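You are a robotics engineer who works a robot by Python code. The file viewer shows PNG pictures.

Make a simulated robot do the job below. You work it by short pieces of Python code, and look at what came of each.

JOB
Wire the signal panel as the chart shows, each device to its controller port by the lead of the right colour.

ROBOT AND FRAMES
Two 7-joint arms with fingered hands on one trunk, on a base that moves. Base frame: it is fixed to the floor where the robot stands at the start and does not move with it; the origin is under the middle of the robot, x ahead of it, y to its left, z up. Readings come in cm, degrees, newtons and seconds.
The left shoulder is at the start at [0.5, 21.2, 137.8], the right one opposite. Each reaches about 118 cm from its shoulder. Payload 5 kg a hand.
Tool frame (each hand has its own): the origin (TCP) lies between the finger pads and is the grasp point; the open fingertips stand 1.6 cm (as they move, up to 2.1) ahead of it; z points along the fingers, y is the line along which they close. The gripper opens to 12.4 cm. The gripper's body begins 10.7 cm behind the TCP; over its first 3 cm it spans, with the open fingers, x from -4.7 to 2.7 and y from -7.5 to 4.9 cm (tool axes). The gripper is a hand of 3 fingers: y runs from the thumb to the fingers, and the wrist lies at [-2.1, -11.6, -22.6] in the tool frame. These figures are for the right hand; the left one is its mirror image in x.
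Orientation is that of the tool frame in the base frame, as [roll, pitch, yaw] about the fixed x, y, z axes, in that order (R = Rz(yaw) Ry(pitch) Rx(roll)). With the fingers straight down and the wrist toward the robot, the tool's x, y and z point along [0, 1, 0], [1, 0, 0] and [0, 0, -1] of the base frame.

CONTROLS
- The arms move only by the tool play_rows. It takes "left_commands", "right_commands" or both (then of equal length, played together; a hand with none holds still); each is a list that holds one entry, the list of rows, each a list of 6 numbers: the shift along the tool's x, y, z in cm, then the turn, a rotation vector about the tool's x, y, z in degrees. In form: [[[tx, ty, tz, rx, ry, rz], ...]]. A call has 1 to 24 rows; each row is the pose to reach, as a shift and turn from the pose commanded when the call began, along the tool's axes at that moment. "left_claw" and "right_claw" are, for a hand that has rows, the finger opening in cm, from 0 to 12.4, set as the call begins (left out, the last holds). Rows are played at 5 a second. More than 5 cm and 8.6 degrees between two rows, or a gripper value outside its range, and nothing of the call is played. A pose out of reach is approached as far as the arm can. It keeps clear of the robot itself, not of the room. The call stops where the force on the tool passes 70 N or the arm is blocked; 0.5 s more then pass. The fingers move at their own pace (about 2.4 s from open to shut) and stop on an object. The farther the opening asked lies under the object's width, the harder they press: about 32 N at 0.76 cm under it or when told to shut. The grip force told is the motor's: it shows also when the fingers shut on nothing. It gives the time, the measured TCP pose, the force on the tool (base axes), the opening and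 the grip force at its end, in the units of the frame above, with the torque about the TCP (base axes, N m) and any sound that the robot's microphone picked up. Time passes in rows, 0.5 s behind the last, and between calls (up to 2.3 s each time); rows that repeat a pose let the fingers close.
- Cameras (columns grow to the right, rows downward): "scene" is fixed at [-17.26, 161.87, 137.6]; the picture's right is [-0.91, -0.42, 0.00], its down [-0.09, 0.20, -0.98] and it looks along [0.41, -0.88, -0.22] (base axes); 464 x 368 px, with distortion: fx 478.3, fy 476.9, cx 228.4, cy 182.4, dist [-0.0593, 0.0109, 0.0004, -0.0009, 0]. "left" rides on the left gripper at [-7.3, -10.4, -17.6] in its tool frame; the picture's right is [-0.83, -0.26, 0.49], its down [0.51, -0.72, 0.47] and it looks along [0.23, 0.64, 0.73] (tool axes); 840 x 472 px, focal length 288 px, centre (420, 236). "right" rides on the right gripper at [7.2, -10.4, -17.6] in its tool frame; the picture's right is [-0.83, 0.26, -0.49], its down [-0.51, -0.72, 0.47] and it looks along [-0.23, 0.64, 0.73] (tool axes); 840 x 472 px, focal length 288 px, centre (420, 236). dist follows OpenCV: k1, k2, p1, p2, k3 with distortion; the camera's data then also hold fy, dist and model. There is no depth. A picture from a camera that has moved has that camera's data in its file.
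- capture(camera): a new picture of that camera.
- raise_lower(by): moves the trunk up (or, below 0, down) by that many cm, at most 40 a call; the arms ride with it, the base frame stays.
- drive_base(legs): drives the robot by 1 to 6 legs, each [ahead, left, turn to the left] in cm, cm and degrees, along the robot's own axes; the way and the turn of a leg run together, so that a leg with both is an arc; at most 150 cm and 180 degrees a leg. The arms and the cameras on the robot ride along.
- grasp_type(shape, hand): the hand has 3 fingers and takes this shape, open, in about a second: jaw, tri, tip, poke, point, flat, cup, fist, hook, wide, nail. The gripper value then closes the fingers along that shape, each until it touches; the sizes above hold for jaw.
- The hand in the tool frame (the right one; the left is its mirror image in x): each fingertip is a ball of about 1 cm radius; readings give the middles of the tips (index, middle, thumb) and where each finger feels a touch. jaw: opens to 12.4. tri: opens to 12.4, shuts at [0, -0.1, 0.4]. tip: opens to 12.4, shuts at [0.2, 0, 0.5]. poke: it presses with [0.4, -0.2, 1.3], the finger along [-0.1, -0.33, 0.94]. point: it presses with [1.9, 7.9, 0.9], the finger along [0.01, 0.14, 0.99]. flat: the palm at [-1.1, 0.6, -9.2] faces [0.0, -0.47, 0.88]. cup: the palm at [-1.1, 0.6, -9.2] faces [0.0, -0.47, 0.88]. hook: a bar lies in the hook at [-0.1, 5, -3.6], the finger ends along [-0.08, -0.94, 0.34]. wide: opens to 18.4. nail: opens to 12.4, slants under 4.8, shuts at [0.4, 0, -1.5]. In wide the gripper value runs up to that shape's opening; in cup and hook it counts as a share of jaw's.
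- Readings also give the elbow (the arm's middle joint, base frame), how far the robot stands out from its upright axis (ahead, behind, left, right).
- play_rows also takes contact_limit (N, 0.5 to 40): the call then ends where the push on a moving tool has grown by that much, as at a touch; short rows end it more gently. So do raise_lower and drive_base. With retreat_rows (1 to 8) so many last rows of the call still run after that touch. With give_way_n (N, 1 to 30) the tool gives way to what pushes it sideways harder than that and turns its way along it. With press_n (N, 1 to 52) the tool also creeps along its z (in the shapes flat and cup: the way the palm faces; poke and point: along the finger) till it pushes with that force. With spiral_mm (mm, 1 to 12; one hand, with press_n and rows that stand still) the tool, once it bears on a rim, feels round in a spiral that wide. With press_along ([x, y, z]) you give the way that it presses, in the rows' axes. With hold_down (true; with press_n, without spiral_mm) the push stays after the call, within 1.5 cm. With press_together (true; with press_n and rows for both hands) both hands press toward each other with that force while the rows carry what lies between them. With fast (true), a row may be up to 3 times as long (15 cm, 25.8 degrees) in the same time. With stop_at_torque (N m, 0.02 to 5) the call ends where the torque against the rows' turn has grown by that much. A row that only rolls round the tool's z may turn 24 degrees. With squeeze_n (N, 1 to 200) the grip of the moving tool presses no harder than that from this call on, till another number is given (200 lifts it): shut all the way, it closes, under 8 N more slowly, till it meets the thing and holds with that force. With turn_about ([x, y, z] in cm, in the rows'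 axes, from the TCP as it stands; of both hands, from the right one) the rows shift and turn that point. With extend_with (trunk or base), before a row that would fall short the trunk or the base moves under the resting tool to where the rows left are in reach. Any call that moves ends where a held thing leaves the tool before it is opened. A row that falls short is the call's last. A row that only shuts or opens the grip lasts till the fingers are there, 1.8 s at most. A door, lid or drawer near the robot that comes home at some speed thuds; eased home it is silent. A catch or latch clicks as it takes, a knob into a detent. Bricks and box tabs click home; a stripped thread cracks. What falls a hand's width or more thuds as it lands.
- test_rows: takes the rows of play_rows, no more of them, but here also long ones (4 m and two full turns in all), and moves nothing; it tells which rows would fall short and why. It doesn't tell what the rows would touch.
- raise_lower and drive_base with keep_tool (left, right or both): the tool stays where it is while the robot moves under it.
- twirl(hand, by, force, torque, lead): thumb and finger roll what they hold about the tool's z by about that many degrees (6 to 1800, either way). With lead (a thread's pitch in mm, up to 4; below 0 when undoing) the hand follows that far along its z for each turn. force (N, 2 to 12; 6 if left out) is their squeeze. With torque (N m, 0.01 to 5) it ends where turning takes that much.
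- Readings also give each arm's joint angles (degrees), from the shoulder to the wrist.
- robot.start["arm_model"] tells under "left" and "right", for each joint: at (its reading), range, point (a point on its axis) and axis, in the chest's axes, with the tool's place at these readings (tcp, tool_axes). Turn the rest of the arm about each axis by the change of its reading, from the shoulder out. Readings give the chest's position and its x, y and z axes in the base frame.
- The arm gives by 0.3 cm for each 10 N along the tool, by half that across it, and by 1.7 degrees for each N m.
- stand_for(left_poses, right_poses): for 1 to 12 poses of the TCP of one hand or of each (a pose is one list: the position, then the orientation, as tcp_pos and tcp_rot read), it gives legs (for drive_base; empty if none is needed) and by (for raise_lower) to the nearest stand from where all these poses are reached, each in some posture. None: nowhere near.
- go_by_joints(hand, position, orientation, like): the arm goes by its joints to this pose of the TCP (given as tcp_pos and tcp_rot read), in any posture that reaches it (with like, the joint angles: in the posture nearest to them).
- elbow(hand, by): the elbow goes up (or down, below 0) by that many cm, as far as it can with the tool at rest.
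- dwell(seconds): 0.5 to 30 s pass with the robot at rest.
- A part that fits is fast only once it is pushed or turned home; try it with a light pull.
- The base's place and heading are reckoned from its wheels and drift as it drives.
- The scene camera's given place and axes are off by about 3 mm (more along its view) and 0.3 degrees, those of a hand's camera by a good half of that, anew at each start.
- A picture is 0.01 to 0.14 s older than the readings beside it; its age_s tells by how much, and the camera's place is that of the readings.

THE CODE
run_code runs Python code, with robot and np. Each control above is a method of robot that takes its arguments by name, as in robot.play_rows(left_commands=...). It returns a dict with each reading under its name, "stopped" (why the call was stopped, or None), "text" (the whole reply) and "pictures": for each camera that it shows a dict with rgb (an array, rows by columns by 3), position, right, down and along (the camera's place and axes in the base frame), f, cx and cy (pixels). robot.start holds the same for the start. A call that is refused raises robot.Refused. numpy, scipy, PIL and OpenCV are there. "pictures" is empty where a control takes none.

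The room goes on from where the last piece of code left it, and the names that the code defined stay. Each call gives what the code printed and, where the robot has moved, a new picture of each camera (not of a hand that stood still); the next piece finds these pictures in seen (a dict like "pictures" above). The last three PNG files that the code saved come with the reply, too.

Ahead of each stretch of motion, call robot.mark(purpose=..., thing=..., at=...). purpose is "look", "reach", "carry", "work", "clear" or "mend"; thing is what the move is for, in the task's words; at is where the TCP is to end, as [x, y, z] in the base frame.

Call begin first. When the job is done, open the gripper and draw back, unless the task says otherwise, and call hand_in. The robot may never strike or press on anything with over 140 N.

Request:
begin()

```text
The code runs in /workdir/runs/start0.
time_s: 0.0
left_tcp_pos: [69.53, 22.73, 113.27]
left_tcp_rot: [179.9, 0.0, 90.0]
left_wrist_force: [-1.0, -0.1, 0.4]
left_torque: [0.02, 0.01, 0.01]
left_gripper_width: 12.37
left_finger_force: 0.1
left_shape: jaw
left_fingertips: [[-0.88, 7.15, 0.4], [1.62, 7.09, 0.46], [-0.03, -7.15, 0.21]]
left_joint angles: [56.1, 43.8, -38.2, 111.8, 41.3, -91.5, 42.2]
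left_elbow: [29.62, 52.61, 116.32]
right_tcp_pos: [64.0, -26.75, 119.74]
right_tcp_rot: [180.0, 0.0, 90.0]
right_wrist_force: [0.1, -0.1, -0.7]
right_torque: [-0.02, -0.03, -0.02]
right_gripper_width: 12.38
right_finger_force: 0.1
right_shape: jaw
right_fingertips: [[0.93, 7.04, 0.44], [-1.53, 7.21, 0.47], [-0.01, -7.23, 0.19]]
right_joint angles: [54.7, -23.5, 28.9, 119.4, -28.4, -114.7, -39.8]
right_elbow: [35.32, -3.44, 109.81]
trunk travel left (down, up): [-56.2, 0.2]
robot x, y, heading: [-0.24, -0.47, -0.1]
stands out: [79.0, 26.0, 62.3, 35.3]
chest position: [-1.55, 0.02, 137.96]
chest axes: [[0.9923, 0.0, -0.1241], [0.0, 1.0, 0.0], [0.1241, 0.0, 0.9923]]
at 0 s; pictures: scene, right, left
```

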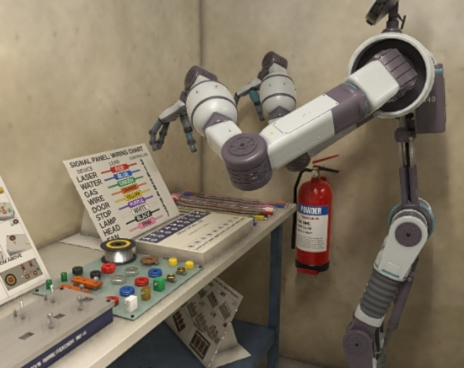

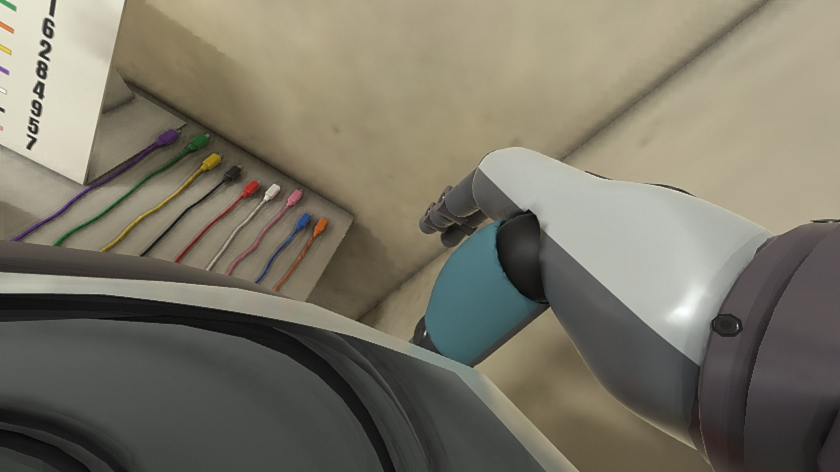

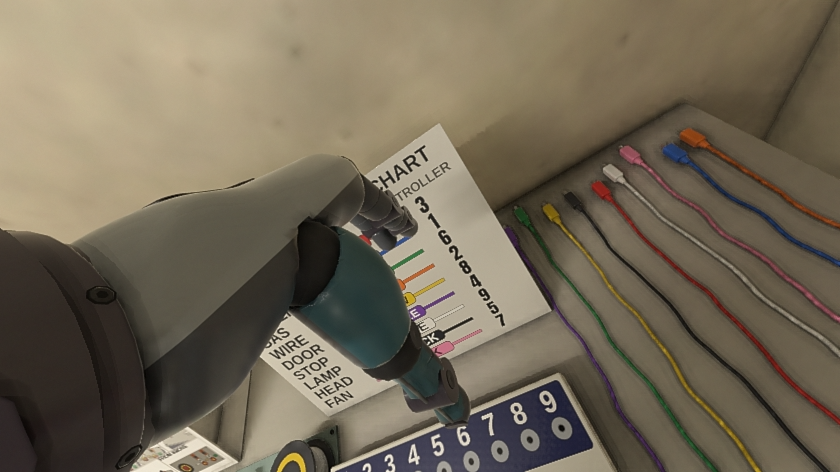

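```python
import numpy as np, cv2, os
from PIL import Image
print(robot.start.keys())
P=robot.start['pictures']
for k,v in P.items():
    print(k,{a:b for a,b in v.items() if a!='rgb'})
print(robot.start['arm_model'])
def up(rgb,box,s,name):
    im=Image.fromarray(np.asarray(rgb).astype(np.uint8)).crop(box)
    im=im.resize((int(im.width*s),int(im.height*s)),Image.BICUBIC); im.save(name)
up(P['scene']['rgb'],(0,130,320,368),4.5,'a.png')
up(P['left']['rgb'],(250,80,840,472),2.5,'b.png')
up(P['right']['rgb'],(0,0,420,320),3,'c.png')
```

```text
dict_keys(['stopped', 'text', 'time_s', 'left_tcp_pos', 'left_tcp_rot', 'left_wrist_force', 'left_torque', 'left_gripper_width', 'left_finger_force', 'left_shape', 'left_fingertips', 'left_joint angles', 'left_elbow', 'right_tcp_pos', 'right_tcp_rot', 'right_wrist_force', 'right_torque', 'right_gripper_width', 'right_finger_force', 'right_shape', 'right_fingertips', 'right_joint angles', 'right_elbow', 'trunk travel left (down, up)', 'robot x, y, heading', 'stands out', 'chest position', 'chest axes', 'pictures', 'arm_model'])
scene {'position': array([-17.26, 161.87, 137.6 ]), 'right': array([-0.9068, -0.4215,  0.    ]), 'down': array([-0.0934,  0.2009, -0.9752]), 'along': array([ 0.411 , -0.8843, -0.2215]), 'f': 478.3, 'cx': 228.4, 'cy': 182.4, 'fy': 476.9, 'dist': array([-0.0593,  0.0109,  0.0004, -0.0009,  0.    ]), 'model': 'radial', 'age_s': 0.086}
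right {'position': array([ 53.71, -19.59, 137.42]), 'right': array([ 0.2634, -0.8298,  0.4921]), 'down': array([-0.7208, -0.5083, -0.4712]), 'along': array([ 0.6411, -0.2306, -0.732 ]), 'f': 288.2, 'cx': 420.0, 'cy': 236.0, 'age_s': 0.017}
left {'position': array([ 59.19,  15.2 , 130.79]), 'right': array([-0.2603, -0.8308, -0.492 ]), 'down': array([-0.7211,  0.5062, -0.4731]), 'along': array([ 0.642 ,  0.2317, -0.7308]), 'f': 288.2, 'cx': 420.0, 'cy': 236.0, 'age_s': 0.028}
{'left': {'at': [56.14, 43.79, -38.15, 111.82, 41.33, -91.53, 42.19], 'range': [[-66.0, 170.0], [-23.0, 147.0], [-147.0, 147.0], [2.0, 144.0], [-164.0, 164.0], [-115.0, 115.0], [-172.0, 172.0]], 'point': [[2.0, 12.79, 0.0], [2.0, 21.17, 0.0], [10.6, 31.1, -5.77], [33.53, 52.67, -17.75], [43.84, 44.9, -10.99], [59.26, 24.74, 5.07], [63.09, 24.75, 1.12]], 'axis': [[0.0, -1.0, 0.0], [0.5572, 0.0, 0.8304], [-0.5995, -0.692, 0.4022], [0.1076, -0.5677, -0.8162], [-0.5134, 0.6713, -0.5346], [-0.4814, -0.741, -0.4681], [-0.6964, -0.0009, 0.7176]], 'slides': [False, False, False, False, False, False, False], 'tcp': [73.55, 22.63, -15.87], 'tool_axes': [[-0.0007, 1.0, 0.0006], [0.9922, 0.0006, 0.1243], [0.1243, 0.0006, -0.9922]]}, 'right': {'at': [54.72, -23.49, 28.9, 119.42, -28.35, -114.75, -39.81], 'range': [[-66.0, 170.0], [-23.0, 147.0], [-147.0, 147.0], [2.0, 144.0], [-164.0, 164.0], [-115.0, 115.0], [-172.0, 172.0]], 'point': [[2.0, -12.8, 0.0], [2.0, -21.17, 0.0], [12.74, -15.45, -7.6], [40.2, -3.7, -23.18], [46.67, -11.45, -12.66], [52.97, -28.92, 10.93], [56.8, -28.92, 6.98]], 'axis': [[0.0, -1.0, 0.0], [-0.5776, 0.0, -0.8163], [0.7487, 0.3986, -0.5297], [0.0058, -0.8029, -0.596], [0.2098, -0.5818, 0.7858], [-0.4593, -0.7681, -0.4461], [0.6961, 0.0008, -0.7179]], 'slides': [False, False, False, False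, False, False, False], 'tcp': [67.25, -26.77, -10.01], 'tool_axes': [[-0.0006, 1.0, 0.0005], [0.9923, 0.0005, 0.1239], [0.1239, 0.0006, -0.9923]]}}
at 0 s; pictures: a.png, b.png, c.png
```

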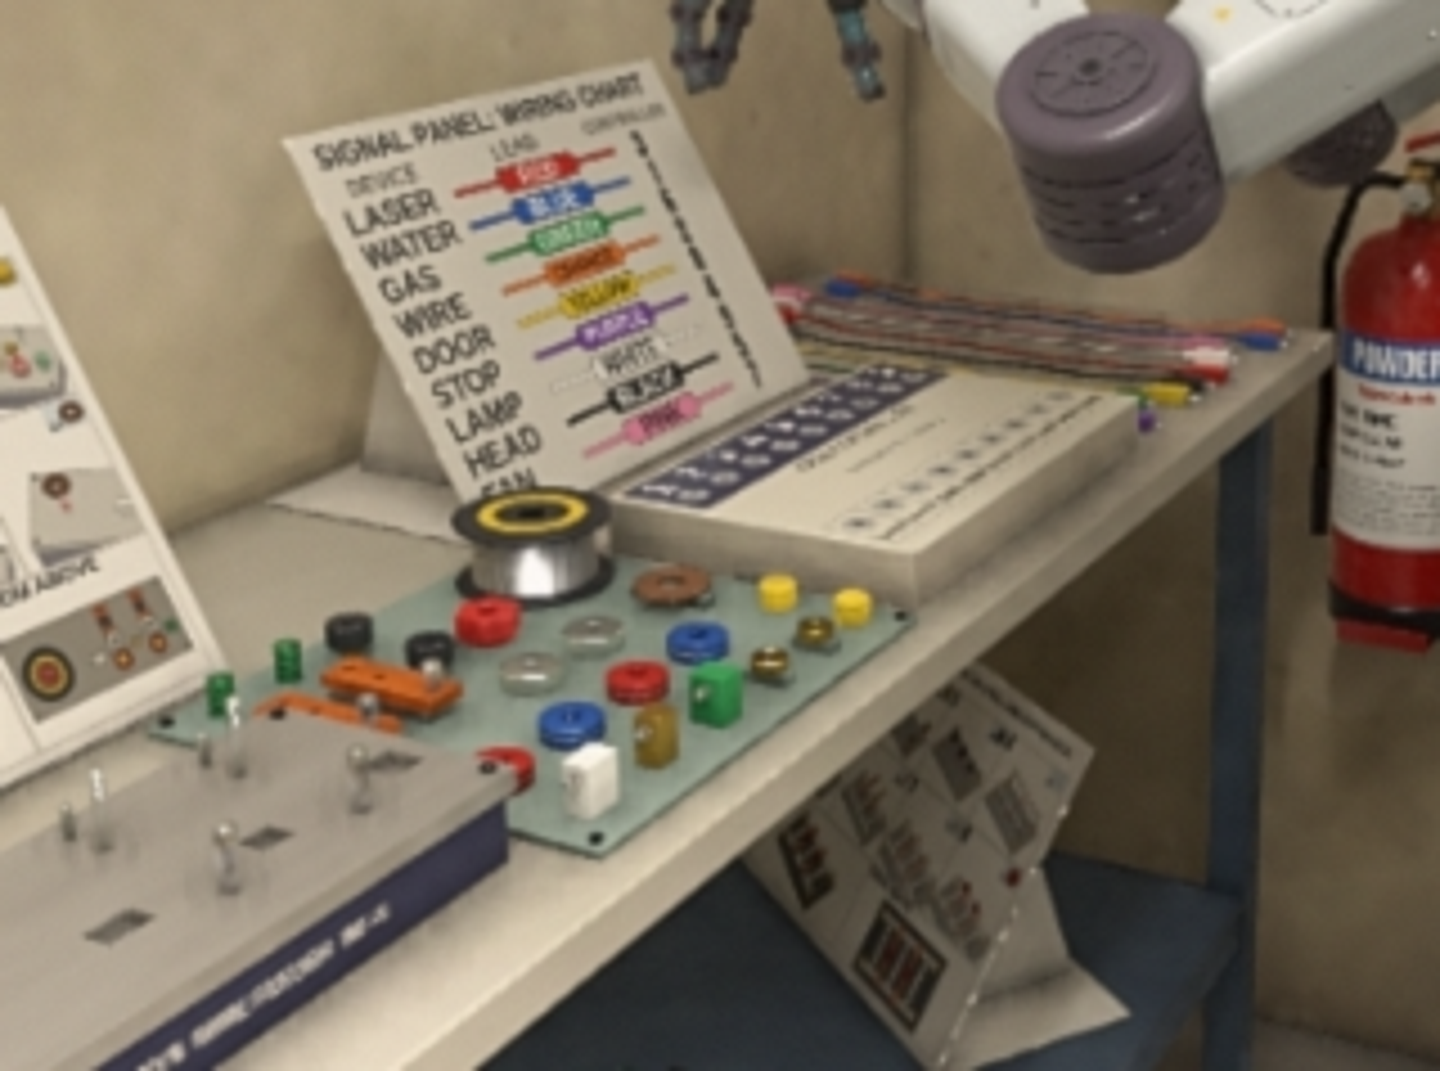

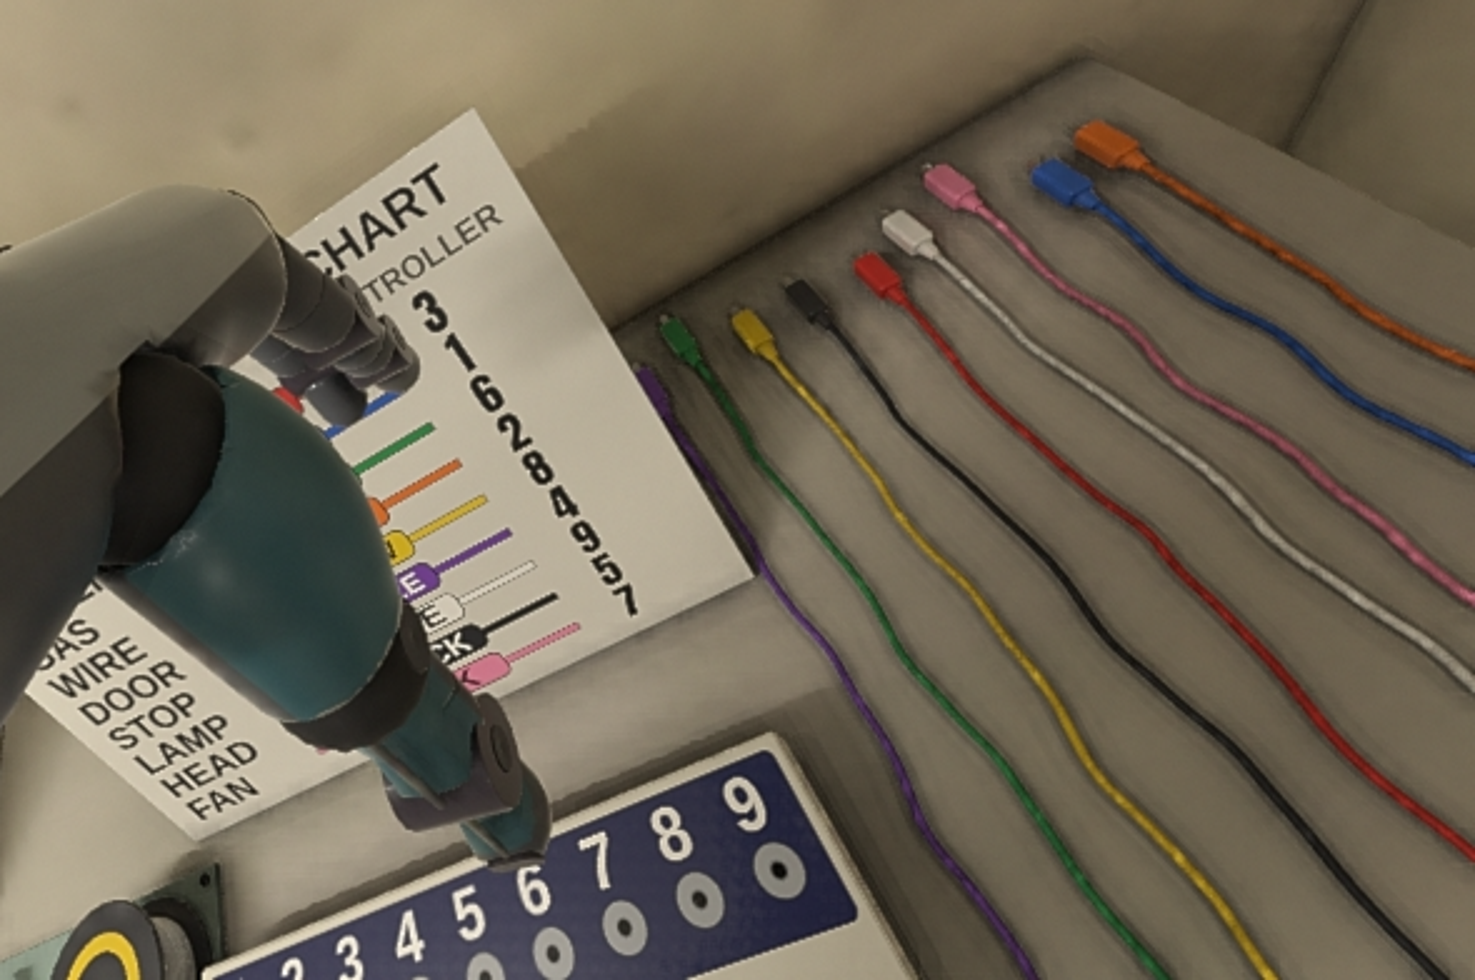

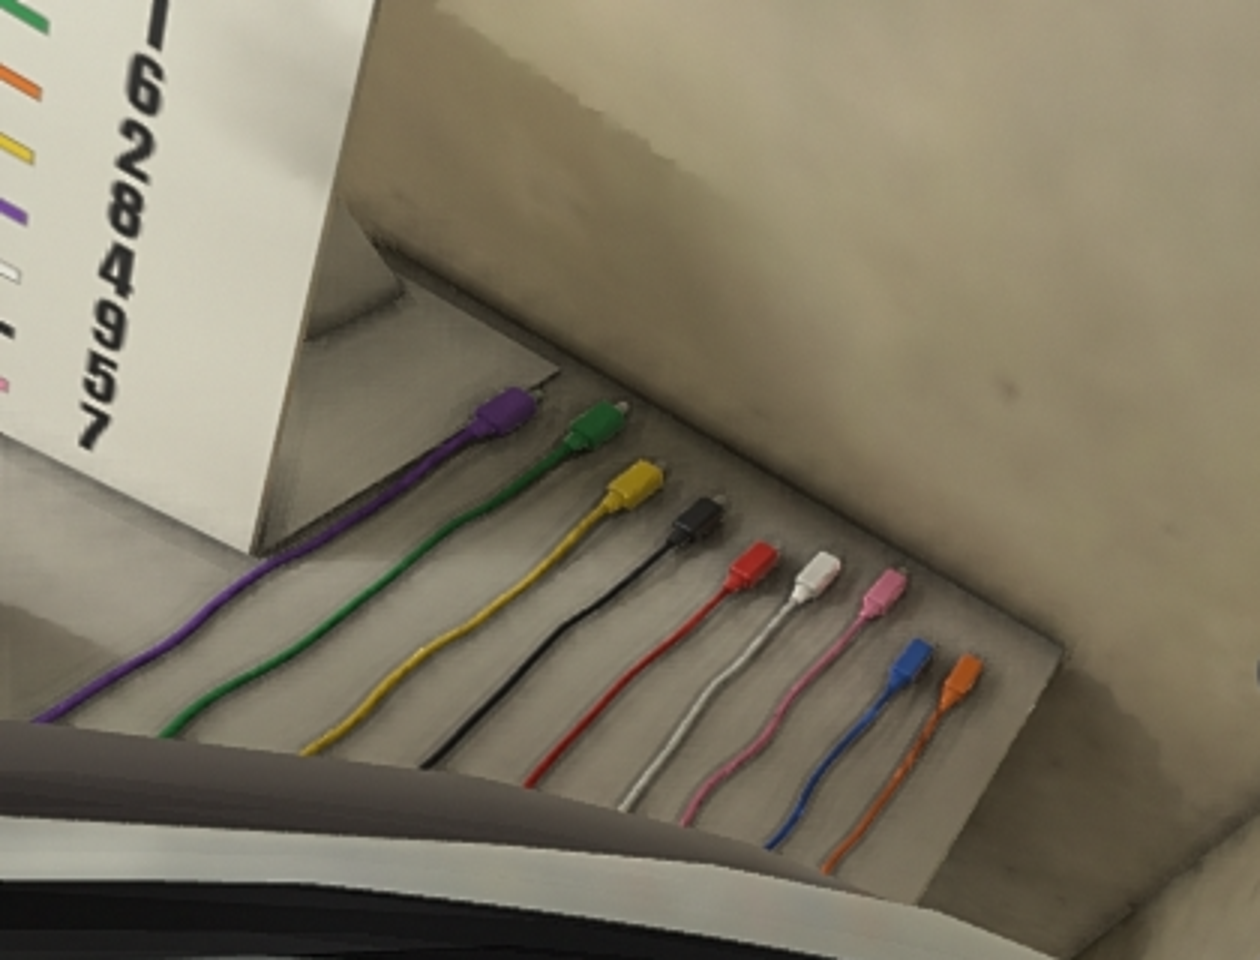

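```python
from scipy.spatial.transform import Rotation as Rot
def ray(c,u,v):
    if 'dist' in c:
        K=np.array([[c['f'],0,c['cx']],[0,c.get('fy',c['f']),c['cy']],[0,0,1]])
        x,y=cv2.undistortPoints(np.array([[[u,v]]],float),K,np.array(c['dist']))[0,0]
    else:
        x=(u-c['cx'])/c['f']; y=(v-c['cy'])/c['f']
    d=np.array(c['along'])+x*np.array(c['right'])+y*np.array(c['down'])
    return np.array(c['position'],float), d/np.linalg.norm(d)
def proj(c,p):
    p=np.asarray(p,float)-np.array(c['position'])
    z=p@np.array(c['along']); x=p@np.array(c['right'])/z; y=p@np.array(c['down'])/z
    if 'dist' in c:
        k1,k2,p1,p2,k3=c['dist']; r2=x*x+y*y; f=1+k1*r2+k2*r2*r2+k3*r2**3
        x,y=x*f+2*p1*x*y+p2*(r2+2*x*x), y*f+p1*(r2+2*y*y)+2*p2*x*y
    return np.stack([c['cx']+c['f']*x, c['cy']+c.get('fy',c['f'])*y],-1)
def onz(c,u,v,z):
    o,d=ray(c,u,v); return o+d*(z-o[2])/d[2]
def tri(obs):
    A=np.zeros((3,3)); b=np.zeros(3); R=[]
    for c,u,v in obs:
        o,d=ray(c,u,v); M=np.eye(3)-np.outer(d,d); A+=M; b+=M@o; R.append((o,M))
    p=np.linalg.solve(A,b)
    return p,[round(float(np.linalg.norm(M@(p-o))),2) for o,M in R]
np.set_printoptions(precision=2,suppress=True,linewidth=160)
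L,Rr,S=P['left'],P['right'],P['scene']
lb=lambda u,v:(L,250+u/2.5-0.3,80+v/2.5-0.3)
rb=lambda u,v:(Rr,u/3-0.33,v/3-0.33)
sb=lambda u,v:(S,u/4.5-0.39,130+v/4.5-0.39)
for n,a,b in [('green',(680,338),(600,422)),('yellow',(750,328),(637,483)),('black',(805,298),(697,518)),('red',(877,272),(753,565)),('white',(905,230),(818,573)),('pink',(948,186),(884,592)),('blue',(1061,182),(913,661)),('orange',(1106,144),(962,678)),('corner',(1090,57),(1065,652)),('chartcorner',(755,575),(253,553))]:
    print(n,tri([lb(*a),rb(*b)]))
print('chart top right',tri([lb(473,108),sb(650,60)]))
print('chart bot right',tri([lb(755,575),sb(808,378),rb(253,553)]))
print('sock9',tri([lb(779,871),sb(922,378)]))
print('panel far left',tri([lb(203,970),sb(605,490)]))
```

```text
green (array([89.13, 10.31, 87.68]), [0.05, 0.05])
yellow (array([86.94,  6.37, 87.54]), [0.12, 0.12])
black (array([86.84,  2.64, 87.62]), [0.12, 0.12])
red (array([85.93, -1.5 , 87.57]), [0.13, 0.13])
white (array([87.77, -4.52, 87.47]), [0.05, 0.05])
pink (array([89.15, -8.24, 87.34]), [0.04, 0.04])
blue (array([ 85.6 , -12.28,  87.2 ]), [0.05, 0.05])
orange (array([ 86.29, -15.37,  87.3 ]), [0.02, 0.02])
corner (array([ 93.09, -20.15,  86.44]), [0.06, 0.06])
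chartcorner (array([72.83, 14.46, 87.27]), [0.05, 0.05])
chart top right (array([ 86.37,  14.43, 112.91]), [0.51, 0.51])
chart bot right (array([72.49, 14.31, 86.99]), [0.47, 0.88, 0.42])
sock9 (array([59.25, 19.83, 89.84]), [1.14, 1.14])
panel far left (array([64.78, 52.5 , 90.4 ]), [0.49, 0.49])
at 0 s; pictures: none, as the robot has not moved
```

```python
def ortho(c,z,xr,yr,s=12,name=None,grid=5,marks=()):
    # picture up = +x, picture right = -y
    xs=np.arange(xr[1],xr[0],-1/s); ys=np.arange(yr[1],yr[0],-1/s)
    X,Y=np.meshgrid(xs,ys,indexing='ij')
    pts=np.stack([X,Y,np.full_like(X,z)],-1)
    uv=proj(c,pts.reshape(-1,3)).reshape(X.shape+(2,)).astype(np.float32)
    im=cv2.remap(np.asarray(c['rgb']).astype(np.uint8),uv[...,0],uv[...,1],cv2.INTER_CUBIC)
    im=np.ascontiguousarray(im)
    if grid:
        for x in np.arange(np.ceil(xr[0]/grid)*grid,xr[1],grid):
            r=int(round((xr[1]-x)*s)); cv2.line(im,(0,r),(12,r),(0,255,255),1); cv2.putText(im,'%g'%x,(14,r+4),0,0.4,(0,255,255),1)
            for y in np.arange(np.ceil(yr[0]/grid)*grid,yr[1],grid):
                cv2.circle(im,(int(round((yr[1]-y)*s)),r),1,(0,255,255),-1)
        for y in np.arange(np.ceil(yr[0]/grid)*grid,yr[1],grid):
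            q=int(round((yr[1]-y)*s)); cv2.line(im,(q,0),(q,12),(0,255,255),1); cv2.putText(im,'%g'%y,(q-8,24),0,0.4,(0,255,255),1)
    for m in marks:
        cv2.drawMarker(im,(int(round((yr[1]-m[1])*s)),int(round((xr[1]-m[0])*s))),(255,0,255),cv2.MARKER_CROSS,10,1)
    if name: Image.fromarray(im).save(name)
    return im
ortho(S,90.3,(25,95),(-25,75),12,'a.png')
ortho(L,87.3,(25,100),(-25,60),14,'b.png')
ortho(S,87.3,(20,100),(-25,110),10,'c.png')
```

```text
at 0 s; pictures: a.png, b.png, c.png
```

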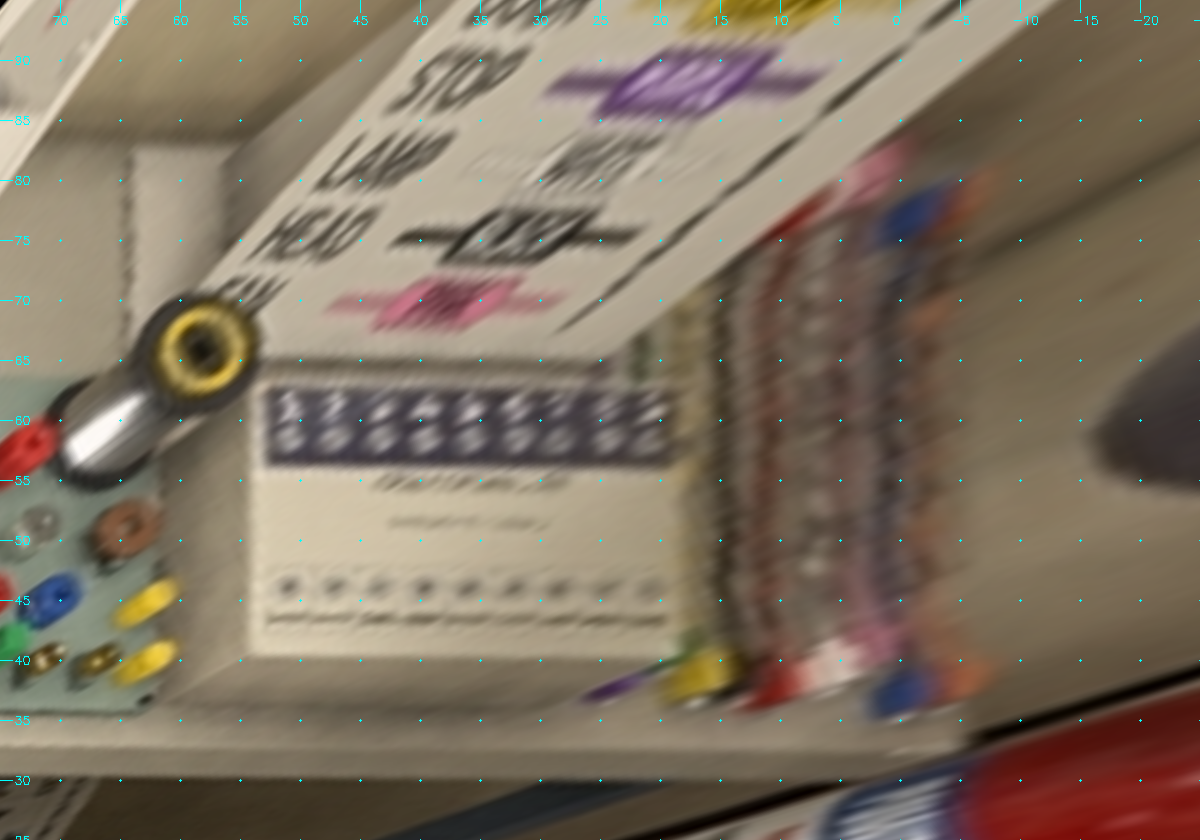

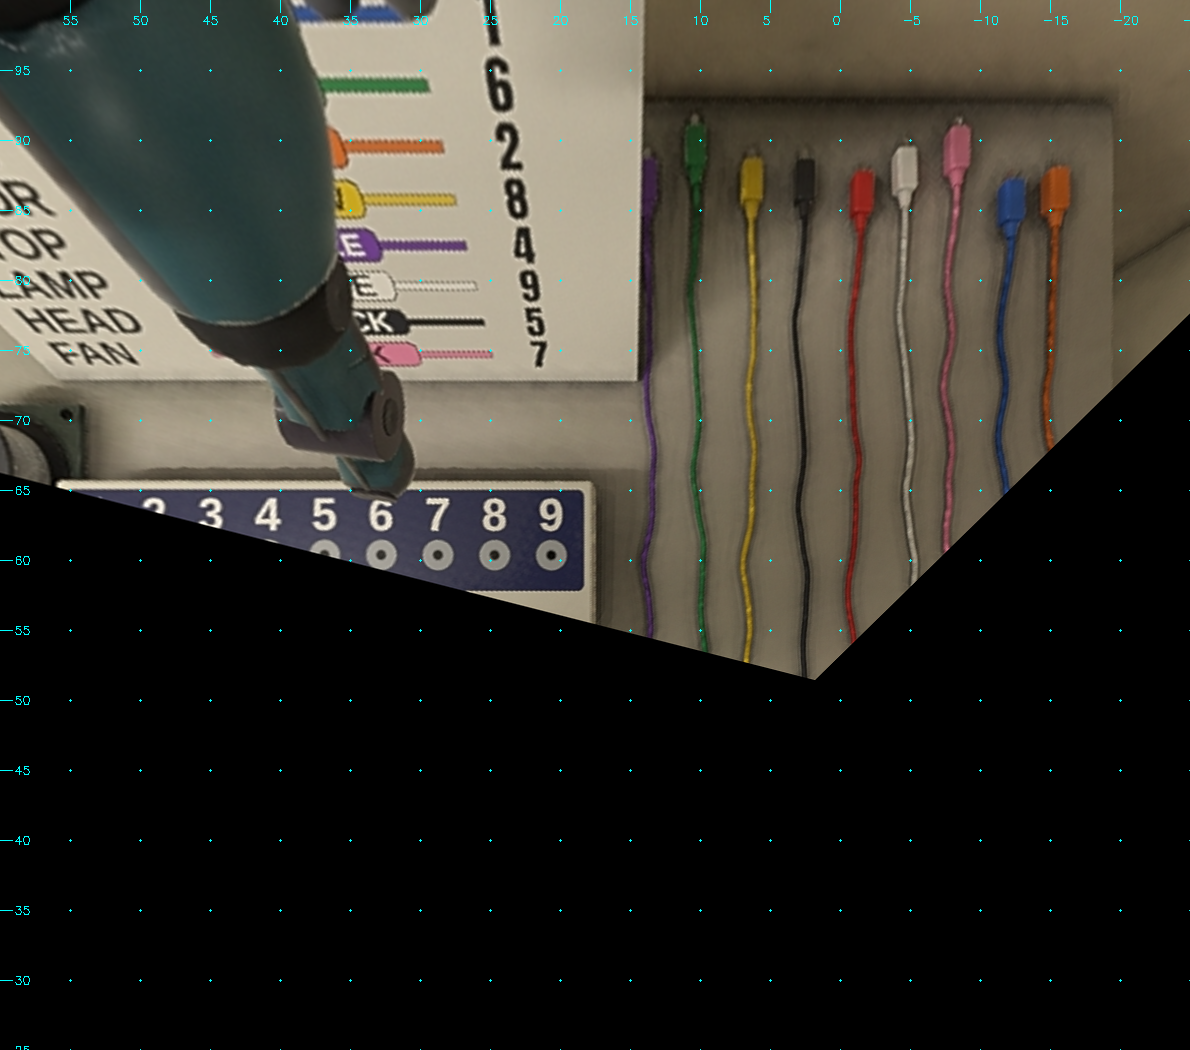

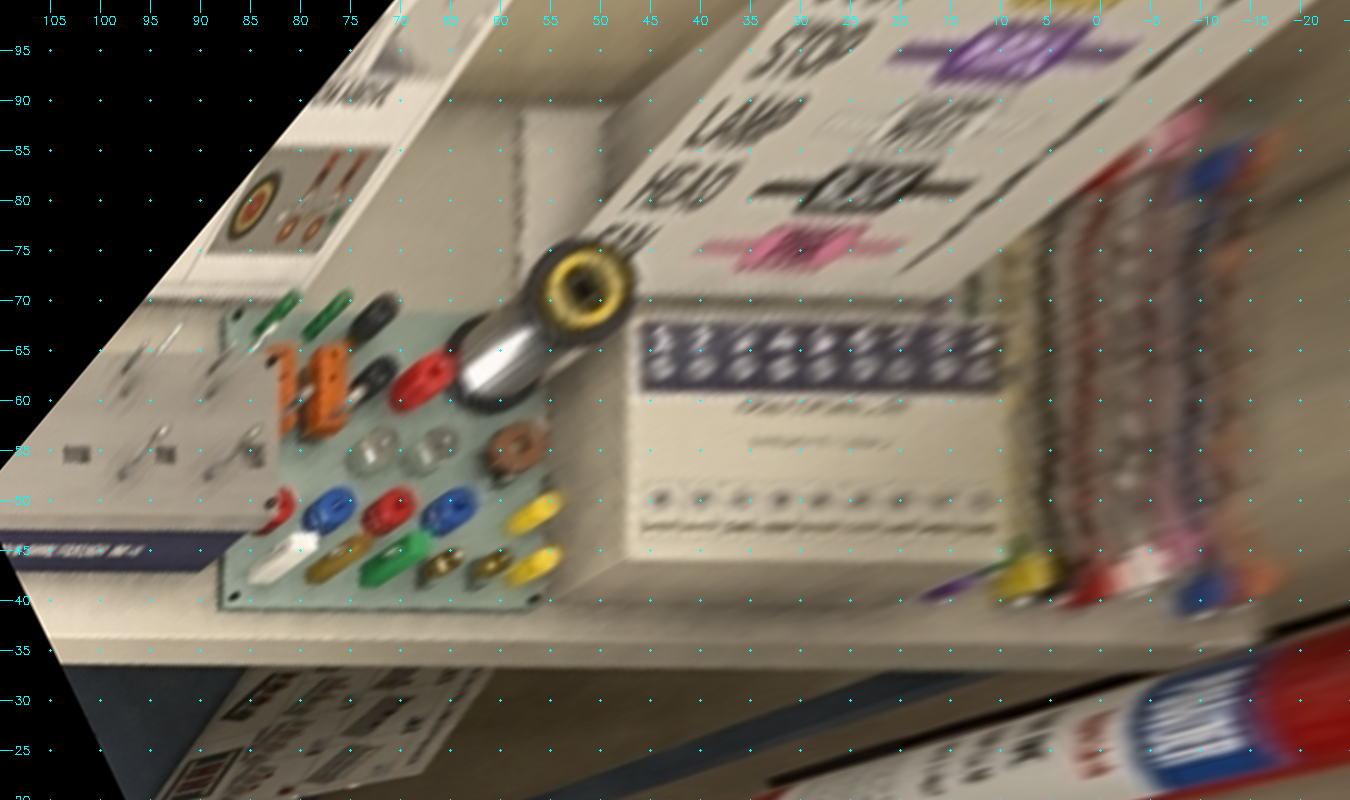

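```python
print('wall corner', onz(Rr,770,0,0) , )
# wall corner: vertical line seen by right and scene cameras
def vline(obs):
    A=[];b=[]
    for c,u,v in obs:
        o,d=ray(c,u,v); n=np.array([-d[1],d[0]]); n/=np.linalg.norm(n); A.append(n); b.append(n@o[:2])
    return np.linalg.lstsq(np.array(A),np.array(b),rcond=None)[0]
print('corner',vline([(Rr,700,52),(Rr,400,288),(S,202,100),(L,790,90)]))
def on_y(c,u,v,y):
    o,d=ray(c,u,v); return o+d*(y-o[1])/d[1]
for y in (-25,-35,-45): print('ext',y,on_y(S,314,180,y),on_y(S,314,270,y),on_y(S,333,220,y))
print('table front corner',onz(S,296,204,86.5),onz(S,92,366,86.5))
AM=robot.start['arm_model']
def fk(hand,q,full=False):
    m=AM[hand]; R=np.eye(3); t=np.zeros(3); pts=[]; axs=[]
    for i in range(7):
        a=np.array(m['axis'][i]); a=a/np.linalg.norm(a); p=np.array(m['point'][i])
        pts.append(R@p+t); axs.append(R@a)
        Ri=Rot.from_rotvec(a*np.radians(q[i]-m['at'][i])).as_matrix()
        t=R@(p-Ri@p)+t; R=R@Ri
    T=R@np.array(m['tcp'])+t; A=R@np.array(m['tool_axes']).T
    return (T,A,np.array(pts),np.array(axs)) if full else (T,A)
st=robot.start
Cp=np.array(st['chest position']); Ca=np.array(st['chest axes']).T
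for h in ('left','right'):
    T,A,pts,axs=fk(h,st[h+'_joint angles'],True)
    print(h,Cp+Ca@T,(Ca@A).T,(Cp+pts@Ca.T))
    print(np.linalg.norm(pts[3]-pts[1]),np.linalg.norm(pts[5]-pts[3]))
up(P['scene']['rgb'],(130,0,464,230),4,'a.png')
```

```text
wall corner [-793.96  429.65    0.  ]
corner [ 91.39 -39.51]
ext -25 [ 31.12 -25.    95.48] [ 29.46 -25.    56.35] [ 22.52 -25.    79.52]
ext -35 [ 33.71 -35.    93.23] [ 31.96 -35.    52.  ] [ 24.65 -35.    76.42]
ext -45 [ 36.3  -45.    90.98] [ 34.46 -45.    47.65] [ 26.78 -45.    73.31]
table front corner [ 36.27 -17.91  86.5 ] [ 36.79 103.74  86.5 ]
left [ 69.46  22.66 113.  ] [[-0.  1.  0.]
 [ 1.  0. -0.]
 [-0.  0. -1.]] [[  0.43  12.81 137.71]
 [  0.43  21.19 137.71]
 [  8.25  31.12 130.91]
 [ 29.5   52.69 116.17]
 [ 40.58  44.92 121.57]
 [ 57.89  24.75 135.56]
 [ 61.2   24.77 131.16]]
47.973465486357185 44.30429081454333
right [ 63.95 -26.76 119.65] [[ 0.  1.  0.]
 [ 1. -0. -0.]
 [-0.  0. -1.]] [[  0.43 -12.78 137.71]
 [  0.43 -21.15 137.71]
 [ 10.14 -15.43 128.83]
 [ 35.45  -3.67 109.96]
 [ 43.19 -11.42 119.59]
 [ 52.39 -28.89 142.21]
 [ 55.69 -28.9  137.81]]
47.97659116694308 44.301392518149235
at 0 s; pictures: a.png
```

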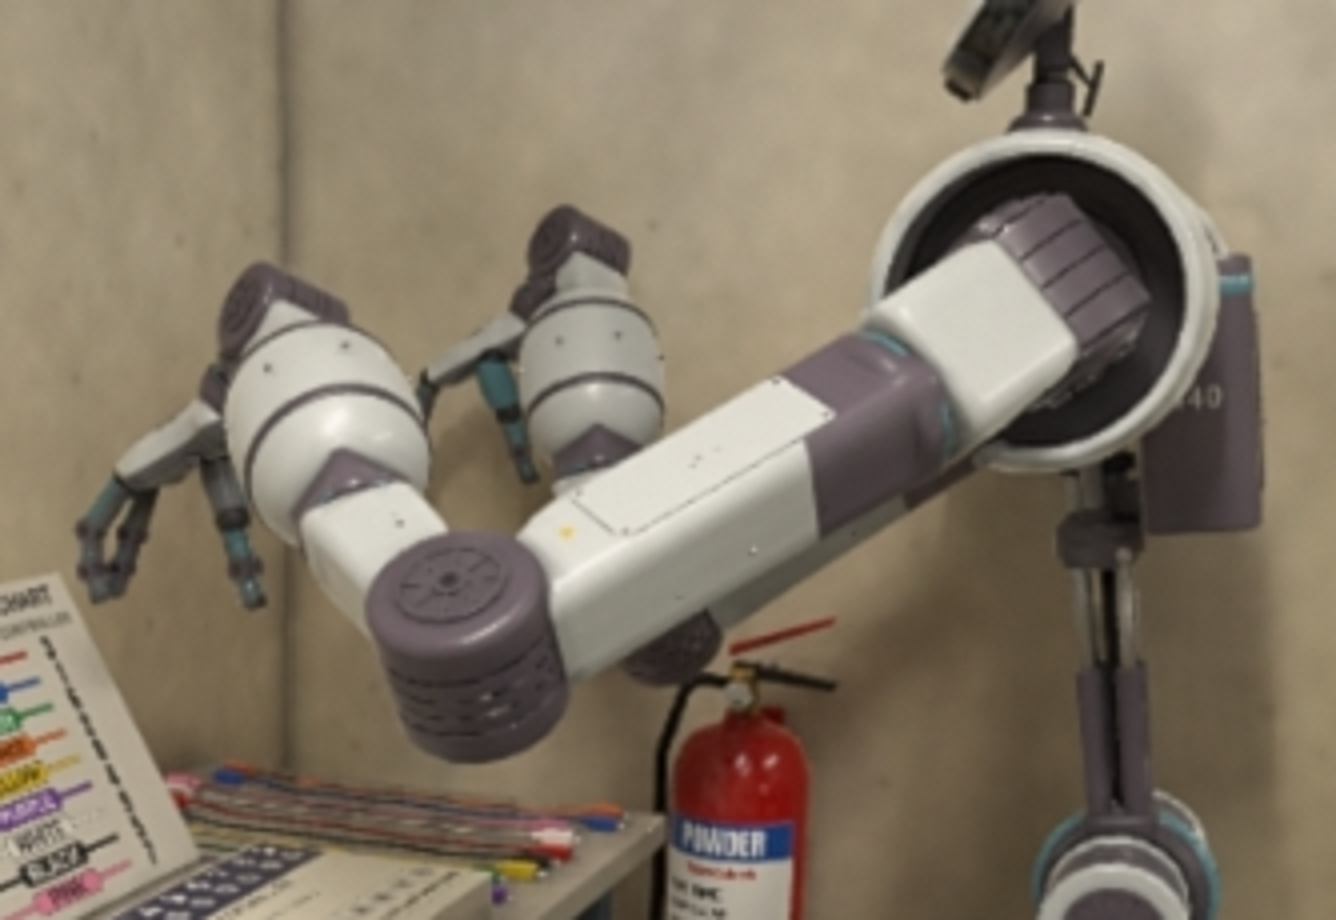

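```python
import time
UP=np.array([0,0,1.]); 
def unit(v): v=np.array(v,float); return v/np.linalg.norm(v)
def frame(hand,pin,back,a,idx_up=True):
    """tool axes (columns) for a plug with pin direction pin; back = side of the plug that the hand is on; a = tilt toward pin"""
    pin=unit(pin); back=np.array(back,float); back=unit(back-pin*(back@pin)); s,c=np.sin(np.radians(a)),np.cos(np.radians(a))
    z=s*pin-c*back; ix=c*pin+s*back     # index side
    x=ix if (hand=='right')==idx_up else -ix
    return np.column_stack([x,np.cross(z,x),z])
def hv(deg): return np.array([np.cos(np.radians(deg)),np.sin(np.radians(deg)),0])
def rodr(a,t):
    K=np.array([[0,-a[2],a[1]],[a[2],0,-a[0]],[-a[1],a[0],0]]); return np.eye(3)+np.sin(t)*K+(1-np.cos(t))*K@K
_M={h:dict(ax=[unit(a) for a in AM[h]['axis']],pt=[np.array(p) for p in AM[h]['point']],at=np.array(AM[h]['at']),tcp=np.array(AM[h]['tcp']),A=Rot.from_matrix(np.array(AM[h]['tool_axes']).T).as_matrix(),rg=np.array(AM[h]['range'])) for h in AM}
def fk(hand,q,full=False):
    m=_M[hand]; R=np.eye(3); t=np.zeros(3); pts=[]; axs=[]
    for i in range(7):
        a=m['ax'][i]; p=m['pt'][i]; pts.append(R@p+t); axs.append(R@a)
        Ri=rodr(a,np.radians(q[i]-m['at'][i])); t=R@(p-Ri@p)+t; R=R@Ri
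    T=R@m['tcp']+t; A=R@m['A']
    return (T,A,np.array(pts),np.array(axs)) if full else (T,A)
def ik(hand,p,R,q0,Cp,Ca=Ca,it=60,qpref=None):
    q=np.array(q0,float); pl=Ca.T@(np.array(p)-Cp); Rl=Ca.T@R; rg=_M[hand]['rg']
    for k in range(it):
        T,A,pts,axs=fk(hand,q,True)
        e=np.r_[pl-T,30*Rot.from_matrix(Rl@A.T).as_rotvec()]
        if np.linalg.norm(e)<0.02 and (qpref is None or k>6): return q,True
        J=np.vstack([np.cross(axs,T-pts).T,30*axs.T]); n=np.linalg.norm(e)
        if n>10: e=e*10/n
        Ji=J.T@np.linalg.inv(J@J.T+0.5*np.eye(6))
        dq=np.degrees(Ji@e)
        if qpref is not None and k<5: dq+=(np.eye(7)-Ji@J)@(0.1*(qpref-q))
        q=np.clip(q+dq,rg[:,0],rg[:,1])
    return q,False
rng=np.random.default_rng(0)
def sols(hand,p,R,Cp,n=30):
    out=[]; rg=_M[hand]['rg']
    for i in range(n):
        q0=rg[:,0]+(rg[:,1]-rg[:,0])*(0.15+0.7*rng.random(7))
        q,ok=ik(hand,p,R,q0,Cp)
        if ok:
            T,A,pts,axs=fk(hand,q,True); E=Cp+Ca@pts[3]
            out.append((float(np.min(np.minimum(q-rg[:,0],rg[:,1]-q))),q,E))
    return sorted(out,key=lambda x:-x[0])
t=time.time()
for bx,by in [(0,25),(-8,25)]:
    C=Cp+np.array([bx,by,0]); print('base',bx,by)
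    for nm,h,p,R in [('Lnear14','left',(42,14,87.7),frame('left',(-1,0,0),UP,50)),('Lnear-15','left',(42,-15,87.7),frame('left',(-1,0,0),UP,50)),
        ('Rfar-15','right',(87,-15,87.7),frame('right',(1,0,0),UP,50)),('Rfar10','right',(75,10,87.7),frame('right',(1,0,0),UP,50)),
        ('Ldev50 h90','left',(47,50,92.5),frame('left',-UP,hv(90),50)),('Ldev20 h90','left',(47,20,92.5),frame('left',-UP,hv(90),50)),
        ('Rctl50 h-90','right',(60,50,92.5),frame('right',-UP,hv(-90),50)),('Rctl20 h-90','right',(60,20,92.5),frame('right',-UP,hv(-90),50))]:
        s=sols(h,p,R,C,16); print(nm,len(s))
        for m,q,E in s[:3]: print('    ',round(m),np.round(q),np.round(E))
print(time.time()-t)
```

```text
base 0 25
Lnear14 3
     33 [ 70.  23. -98.  83. 131. -63. -35.] [ 41.  62. 117.]
     24 [ 42.  16. -53.  83.  96. -91. -23.] [ 29.  57. 101.]
     0 [  99.    5. -147.   83.   14.   52.  104.] [ 48.  48. 137.]
Lnear-15 2
     1 [ 42. -22. -37.  50.  64. -93. -28.] [ 28.  26. 104.]
     0 [  89.  -22. -142.   50. -164.  -57.  -59.] [ 43.  26. 128.]
Rfar-15 9
     34 [ 33.  11.  -7.  74. -33. -61. 120.] [24. -5. 97.]
     28 [ 33.   5.   2.  74. -39. -57. 114.] [24. -1. 96.]
     14 [ 36.  -9.  23.  74. -49. -46.  99.] [26. 10. 98.]
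Rfar10 9
     30 [ 26.   7. -30.  91. -41. -85. 134.] [18. -0. 93.]
     11 [ 35.  18. -48.  91. 153.  94. -33.] [24. -9. 98.]
     0 [  58.   28.  -82.   91.   -0. -100.  172.] [ 35. -16. 111.]
Ldev50 h90 7
     24 [ 61.  60. -75.  98. -59.  91.  17.] [ 23.  86. 123.]
     21 [ 56.  59. -67.  98. -61.  94.  19.] [ 22.  86. 121.]
     18 [ 50.  58. -59.  98. -64.  97.  21.] [ 21.  85. 118.]
Ldev20 h90 7
     43 [ 71.  35. -88.  99. -60.  72.  38.] [ 37.  71. 120.]
     39 [ 66.  35. -81.  99. -64.  76.  40.] [ 36.  71. 117.]
     38 [ 64.  35. -79.  99. -65.  77.  41.] [ 36.  70. 116.]
Rctl50 h-90 8
     28 [ 80.   5. -95.  61. -48.  75.  29.] [ 46.   3. 123.]
     28 [ 70.   5. -77.  61. -66.  83.  35.] [ 43.   3. 116.]
     27 [  70.    5.  -78.   61.  115.  -83. -145.] [ 44.   3. 117.]
Rctl20 h-90 9
     38 [  88.   33. -109.   78.  -39.   77.   14.] [ 42. -19. 130.]
     29 [ 75.  35. -86.  78. -54.  86.  22.] [ 39. -20. 122.]
     26 [ 70.  34. -80.  78. -58.  89.  24.] [ 38. -20. 120.]
base -8 25
Lnear14 1
     0 [  37.   -5.  -20.   68. -114.  115.  147.] [19. 41. 98.]
Lnear-15 0
Rfar-15 13
     28 [ 52.  24. -44.  55. -13. -62. 144.] [ 26. -14. 108.]
     27 [ 54.  25. -48.  55. -11. -63. 145.] [ 26. -14. 109.]
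     15 [ 63.  30. -72.  55.   3. -63. 157.] [ 29. -17. 115.]
Rfar10 13
     24 [ 34.   4. -28.  78. 140.  80. -45.] [17.  2. 96.]
     19 [ 36.   8. -35.  78. 145.  83. -41.] [18. -1. 98.]
     7 [ 28. -16.  -1.  78. -62. -63. 120.] [12. 17. 96.]
Ldev50 h90 8
     16 [ 61.  52. -68.  84. -62.  99.  16.] [ 19.  82. 120.]
     15 [ 60.  51. -67.  84. -63. 100.  16.] [ 19.  81. 119.]
     5 [ 48.  46. -45.  84. -73. 110.  20.] [ 17.  79. 113.]
Ldev20 h90 9
     35 [ 71.  30. -84.  85. -59.  80.  33.] [ 31.  67. 119.]
     34 [ 69.  30. -81.  85. -61.  81.  34.] [ 31.  67. 118.]
     32 [ 67.  29. -78.  85. -63.  83.  35.] [ 30.  67. 117.]
Rctl50 h-90 8
     18 [ 77.  -5. -86.  35. -55.  89.  20.] [ 37.  12. 122.]
     17 [ 71.  -6. -66.  35. -75.  95.  23.] [ 36.  12. 118.]
     15 [ 69.  -8. -57.  35. -84.  98.  24.] [ 35.  13. 117.]
Rctl20 h-90 6
     30 [  89.   24. -112.   59.  -34.   85.    7.] [ 37. -13. 130.]
     18 [ 72.  25. -77.  59. -61.  97.  18.] [ 33. -14. 120.]
     14 [ 68.  24. -68.  59. -67. 101.  20.] [ 32. -13. 117.]
4.601331949234009
at 0 s; pictures: none, as the robot has not moved
```

```python
robot.mark(purpose='reach',thing='purple lead',at=[42,13.7,88])
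r=robot.drive_base(legs=[[0,18,0]]); print(r['text'])
r=robot.grasp_type(shape='tip',hand='left')
r=robot.grasp_type(shape='tip',hand='right'); print(r['text'])
```

```text
time_s: 2.4
left_tcp_pos: [69.56, 40.27, 113.15]
left_tcp_rot: [179.9, -0.1, 89.8]
left_wrist_force: [0.2, -0.2, 0.0]
left_torque: [0.0, -0.02, 0.01]
left_gripper_width: 12.37
left_finger_force: 0.1
left_shape: jaw
left_fingertips: [[-0.88, 7.15, 0.4], [1.62, 7.09, 0.46], [-0.03, -7.15, 0.21]]
left_joint angles: [56.1, 43.8, -38.2, 111.8, 41.3, -91.5, 42.2]
left_elbow: [29.99, 70.62, 116.43]
right_tcp_pos: [63.91, -9.07, 119.82]
right_tcp_rot: [179.9, -0.1, 89.7]
right_wrist_force: [0.9, 0.3, 0.9]
right_torque: [0.01, -0.01, 0.01]
right_gripper_width: 12.4
right_finger_force: 0.0
right_shape: jaw
right_fingertips: [[0.93, 7.04, 0.44], [-1.53, 7.21, 0.47], [-0.01, -7.23, 0.19]]
right_joint angles: [54.7, -23.5, 28.9, 119.4, -28.3, -114.7, -39.8]
right_elbow: [35.5, 14.37, 109.88]
trunk travel left (down, up): [-56.2, 0.2]
robot x, y, heading: [-0.09, 18.08, -0.1]
stands out: [79.0, 26.0, 62.2, 35.5]
chest position: [-1.39, 17.97, 138.02]
chest axes: [[0.9923, -0.0035, -0.124], [0.0036, 1.0, 0.001], [0.124, -0.0014, 0.9923]]
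time_s: 4.3
left_tcp_pos: [69.63, 40.48, 113.1]
left_tcp_rot: [179.9, 0.0, 89.8]
left_wrist_force: [-0.1, 0.3, 0.3]
left_torque: [0.01, -0.03, 0.02]
left_gripper_width: 11.6
left_finger_force: 0.0
left_shape: tip
left_fingertips: [[0.05, 7.14, 0.27], [1.32, -0.42, -5.66], [-0.03, -7.15, 0.21]]
left_joint angles: [56.1, 43.8, -38.2, 111.8, 41.3, -91.5, 42.2]
left_elbow: [29.67, 70.58, 116.08]
right_tcp_pos: [64.0, -8.76, 119.79]
right_tcp_rot: [179.9, 0.0, 89.7]
right_wrist_force: [0.1, -1.2, -0.1]
right_torque: [0.0, -0.04, -0.02]
right_gripper_width: 11.64
right_finger_force: 0.1
right_shape: tip
right_fingertips: [[-0.04, 7.14, 0.27], [-1.33, -0.33, -5.08], [-0.01, -7.23, 0.19]]
right_joint angles: [54.7, -23.5, 28.9, 119.4, -28.4, -114.7, -39.8]
right_elbow: [35.26, 14.52, 109.81]
trunk travel left (down, up): [-56.2, 0.2]
robot x, y, heading: [-0.09, 18.13, -0.1]
stands out: [77.7, 26.0, 62.3, 35.3]
chest position: [-1.4, 18.06, 138.09]
chest axes: [[0.9923, -0.0034, -0.124], [0.0034, 1.0, 0.0], [0.124, -0.0004, 0.9923]]
at 4 s; pictures: scene, right, left
```

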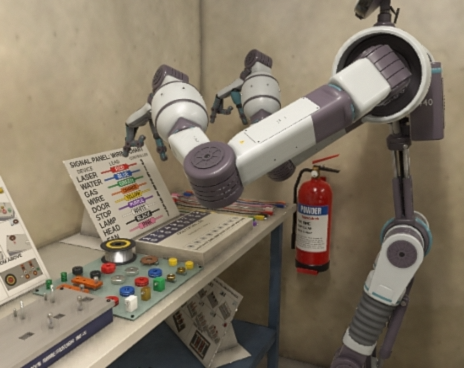

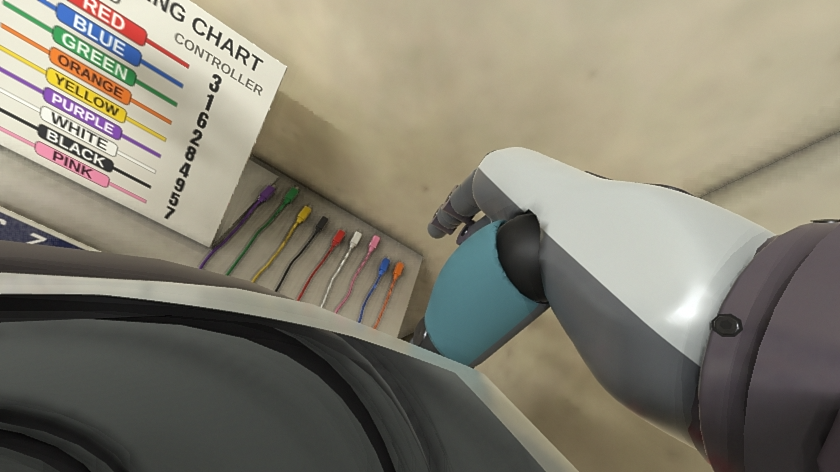

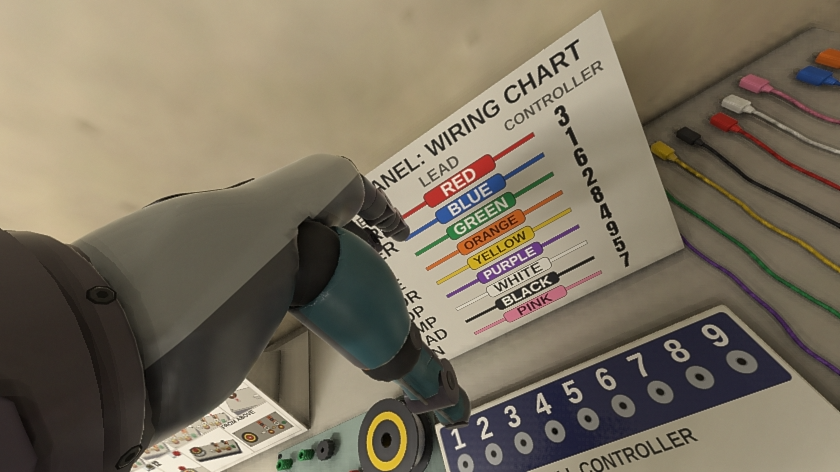

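```python
PIC=[]  # history of pictures
def keep(tag):
    for k,v in seen.items(): PIC.append((tag,k,v))
P1=dict(seen); 
def blob(c,u,v,r=5):
    g=np.asarray(c['rgb']).astype(float).mean(2); u0,v0=int(round(u)),int(round(v))
    for _ in range(3):
        w=g[v0-r:v0+r+1,u0-r:u0+r+1]; Y,X=np.mgrid[-r:r+1,-r:r+1]
        m=np.clip((np.percentile(w,75)+w.min())/2-w,0,None)*(X*X+Y*Y<=r*r)
        uu,vv=u0+(m*X).sum()/m.sum(),v0+(m*Y).sum()/m.sum(); u0,v0=int(round(uu)),int(round(vv))
    return uu,vv
L1=P1['left']
s1={1:(466,463),2:(494,453),3:(524,443),4:(556,431),5:(589,418),6:(623,405),7:(660,391),8:(700,376),9:(742,361)}
s0={9:(561.5,428),8:(529.5,440),7:(499.5,451),6:(471.5,461)}
for k in s0: print(k,tri([(L,*blob(L,*s0[k])),(L1,*blob(L1,*s1[k]))]))
for k in s1: print(k,np.round(blob(L1,*s1[k]),1),onz(L1,*blob(L1,*s1[k]),90.5))
up(L1['rgb'],(420,280,840,472),3.5,'a.png')
up(P1['right']['rgb'],(200,150,440,330),6,'b.png')
up(L['rgb'],(480,110,740,260),6,'c.png')
```

```text
9 (array([60.24, 20.31, 90.05]), [0.06, 0.06])
8 (array([60.24, 24.09, 90.1 ]), [0.06, 0.06])
7 (array([60.26, 27.86, 90.19]), [0.06, 0.06])
6 (array([60.25, 31.62, 90.26]), [0.05, 0.05])
1 [465.  463.9] [60.26 50.29 90.5 ]
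2 [493.2 453.5] [60.24 46.56 90.5 ]
3 [523.  442.4] [60.23 42.81 90.5 ]
4 [554.4 430.7] [60.21 39.08 90.5 ]
5 [587.5 418.4] [60.2  35.36 90.5 ]
6 [622.6 405.3] [60.2  31.63 90.5 ]
7 [659.7 391.4] [60.19 27.9  90.5 ]
8 [699.2 376.7] [60.18 24.18 90.5 ]
9 [741.1 361.1] [60.17 20.46 90.5 ]
at 4 s; pictures: a.png, b.png, c.png
```

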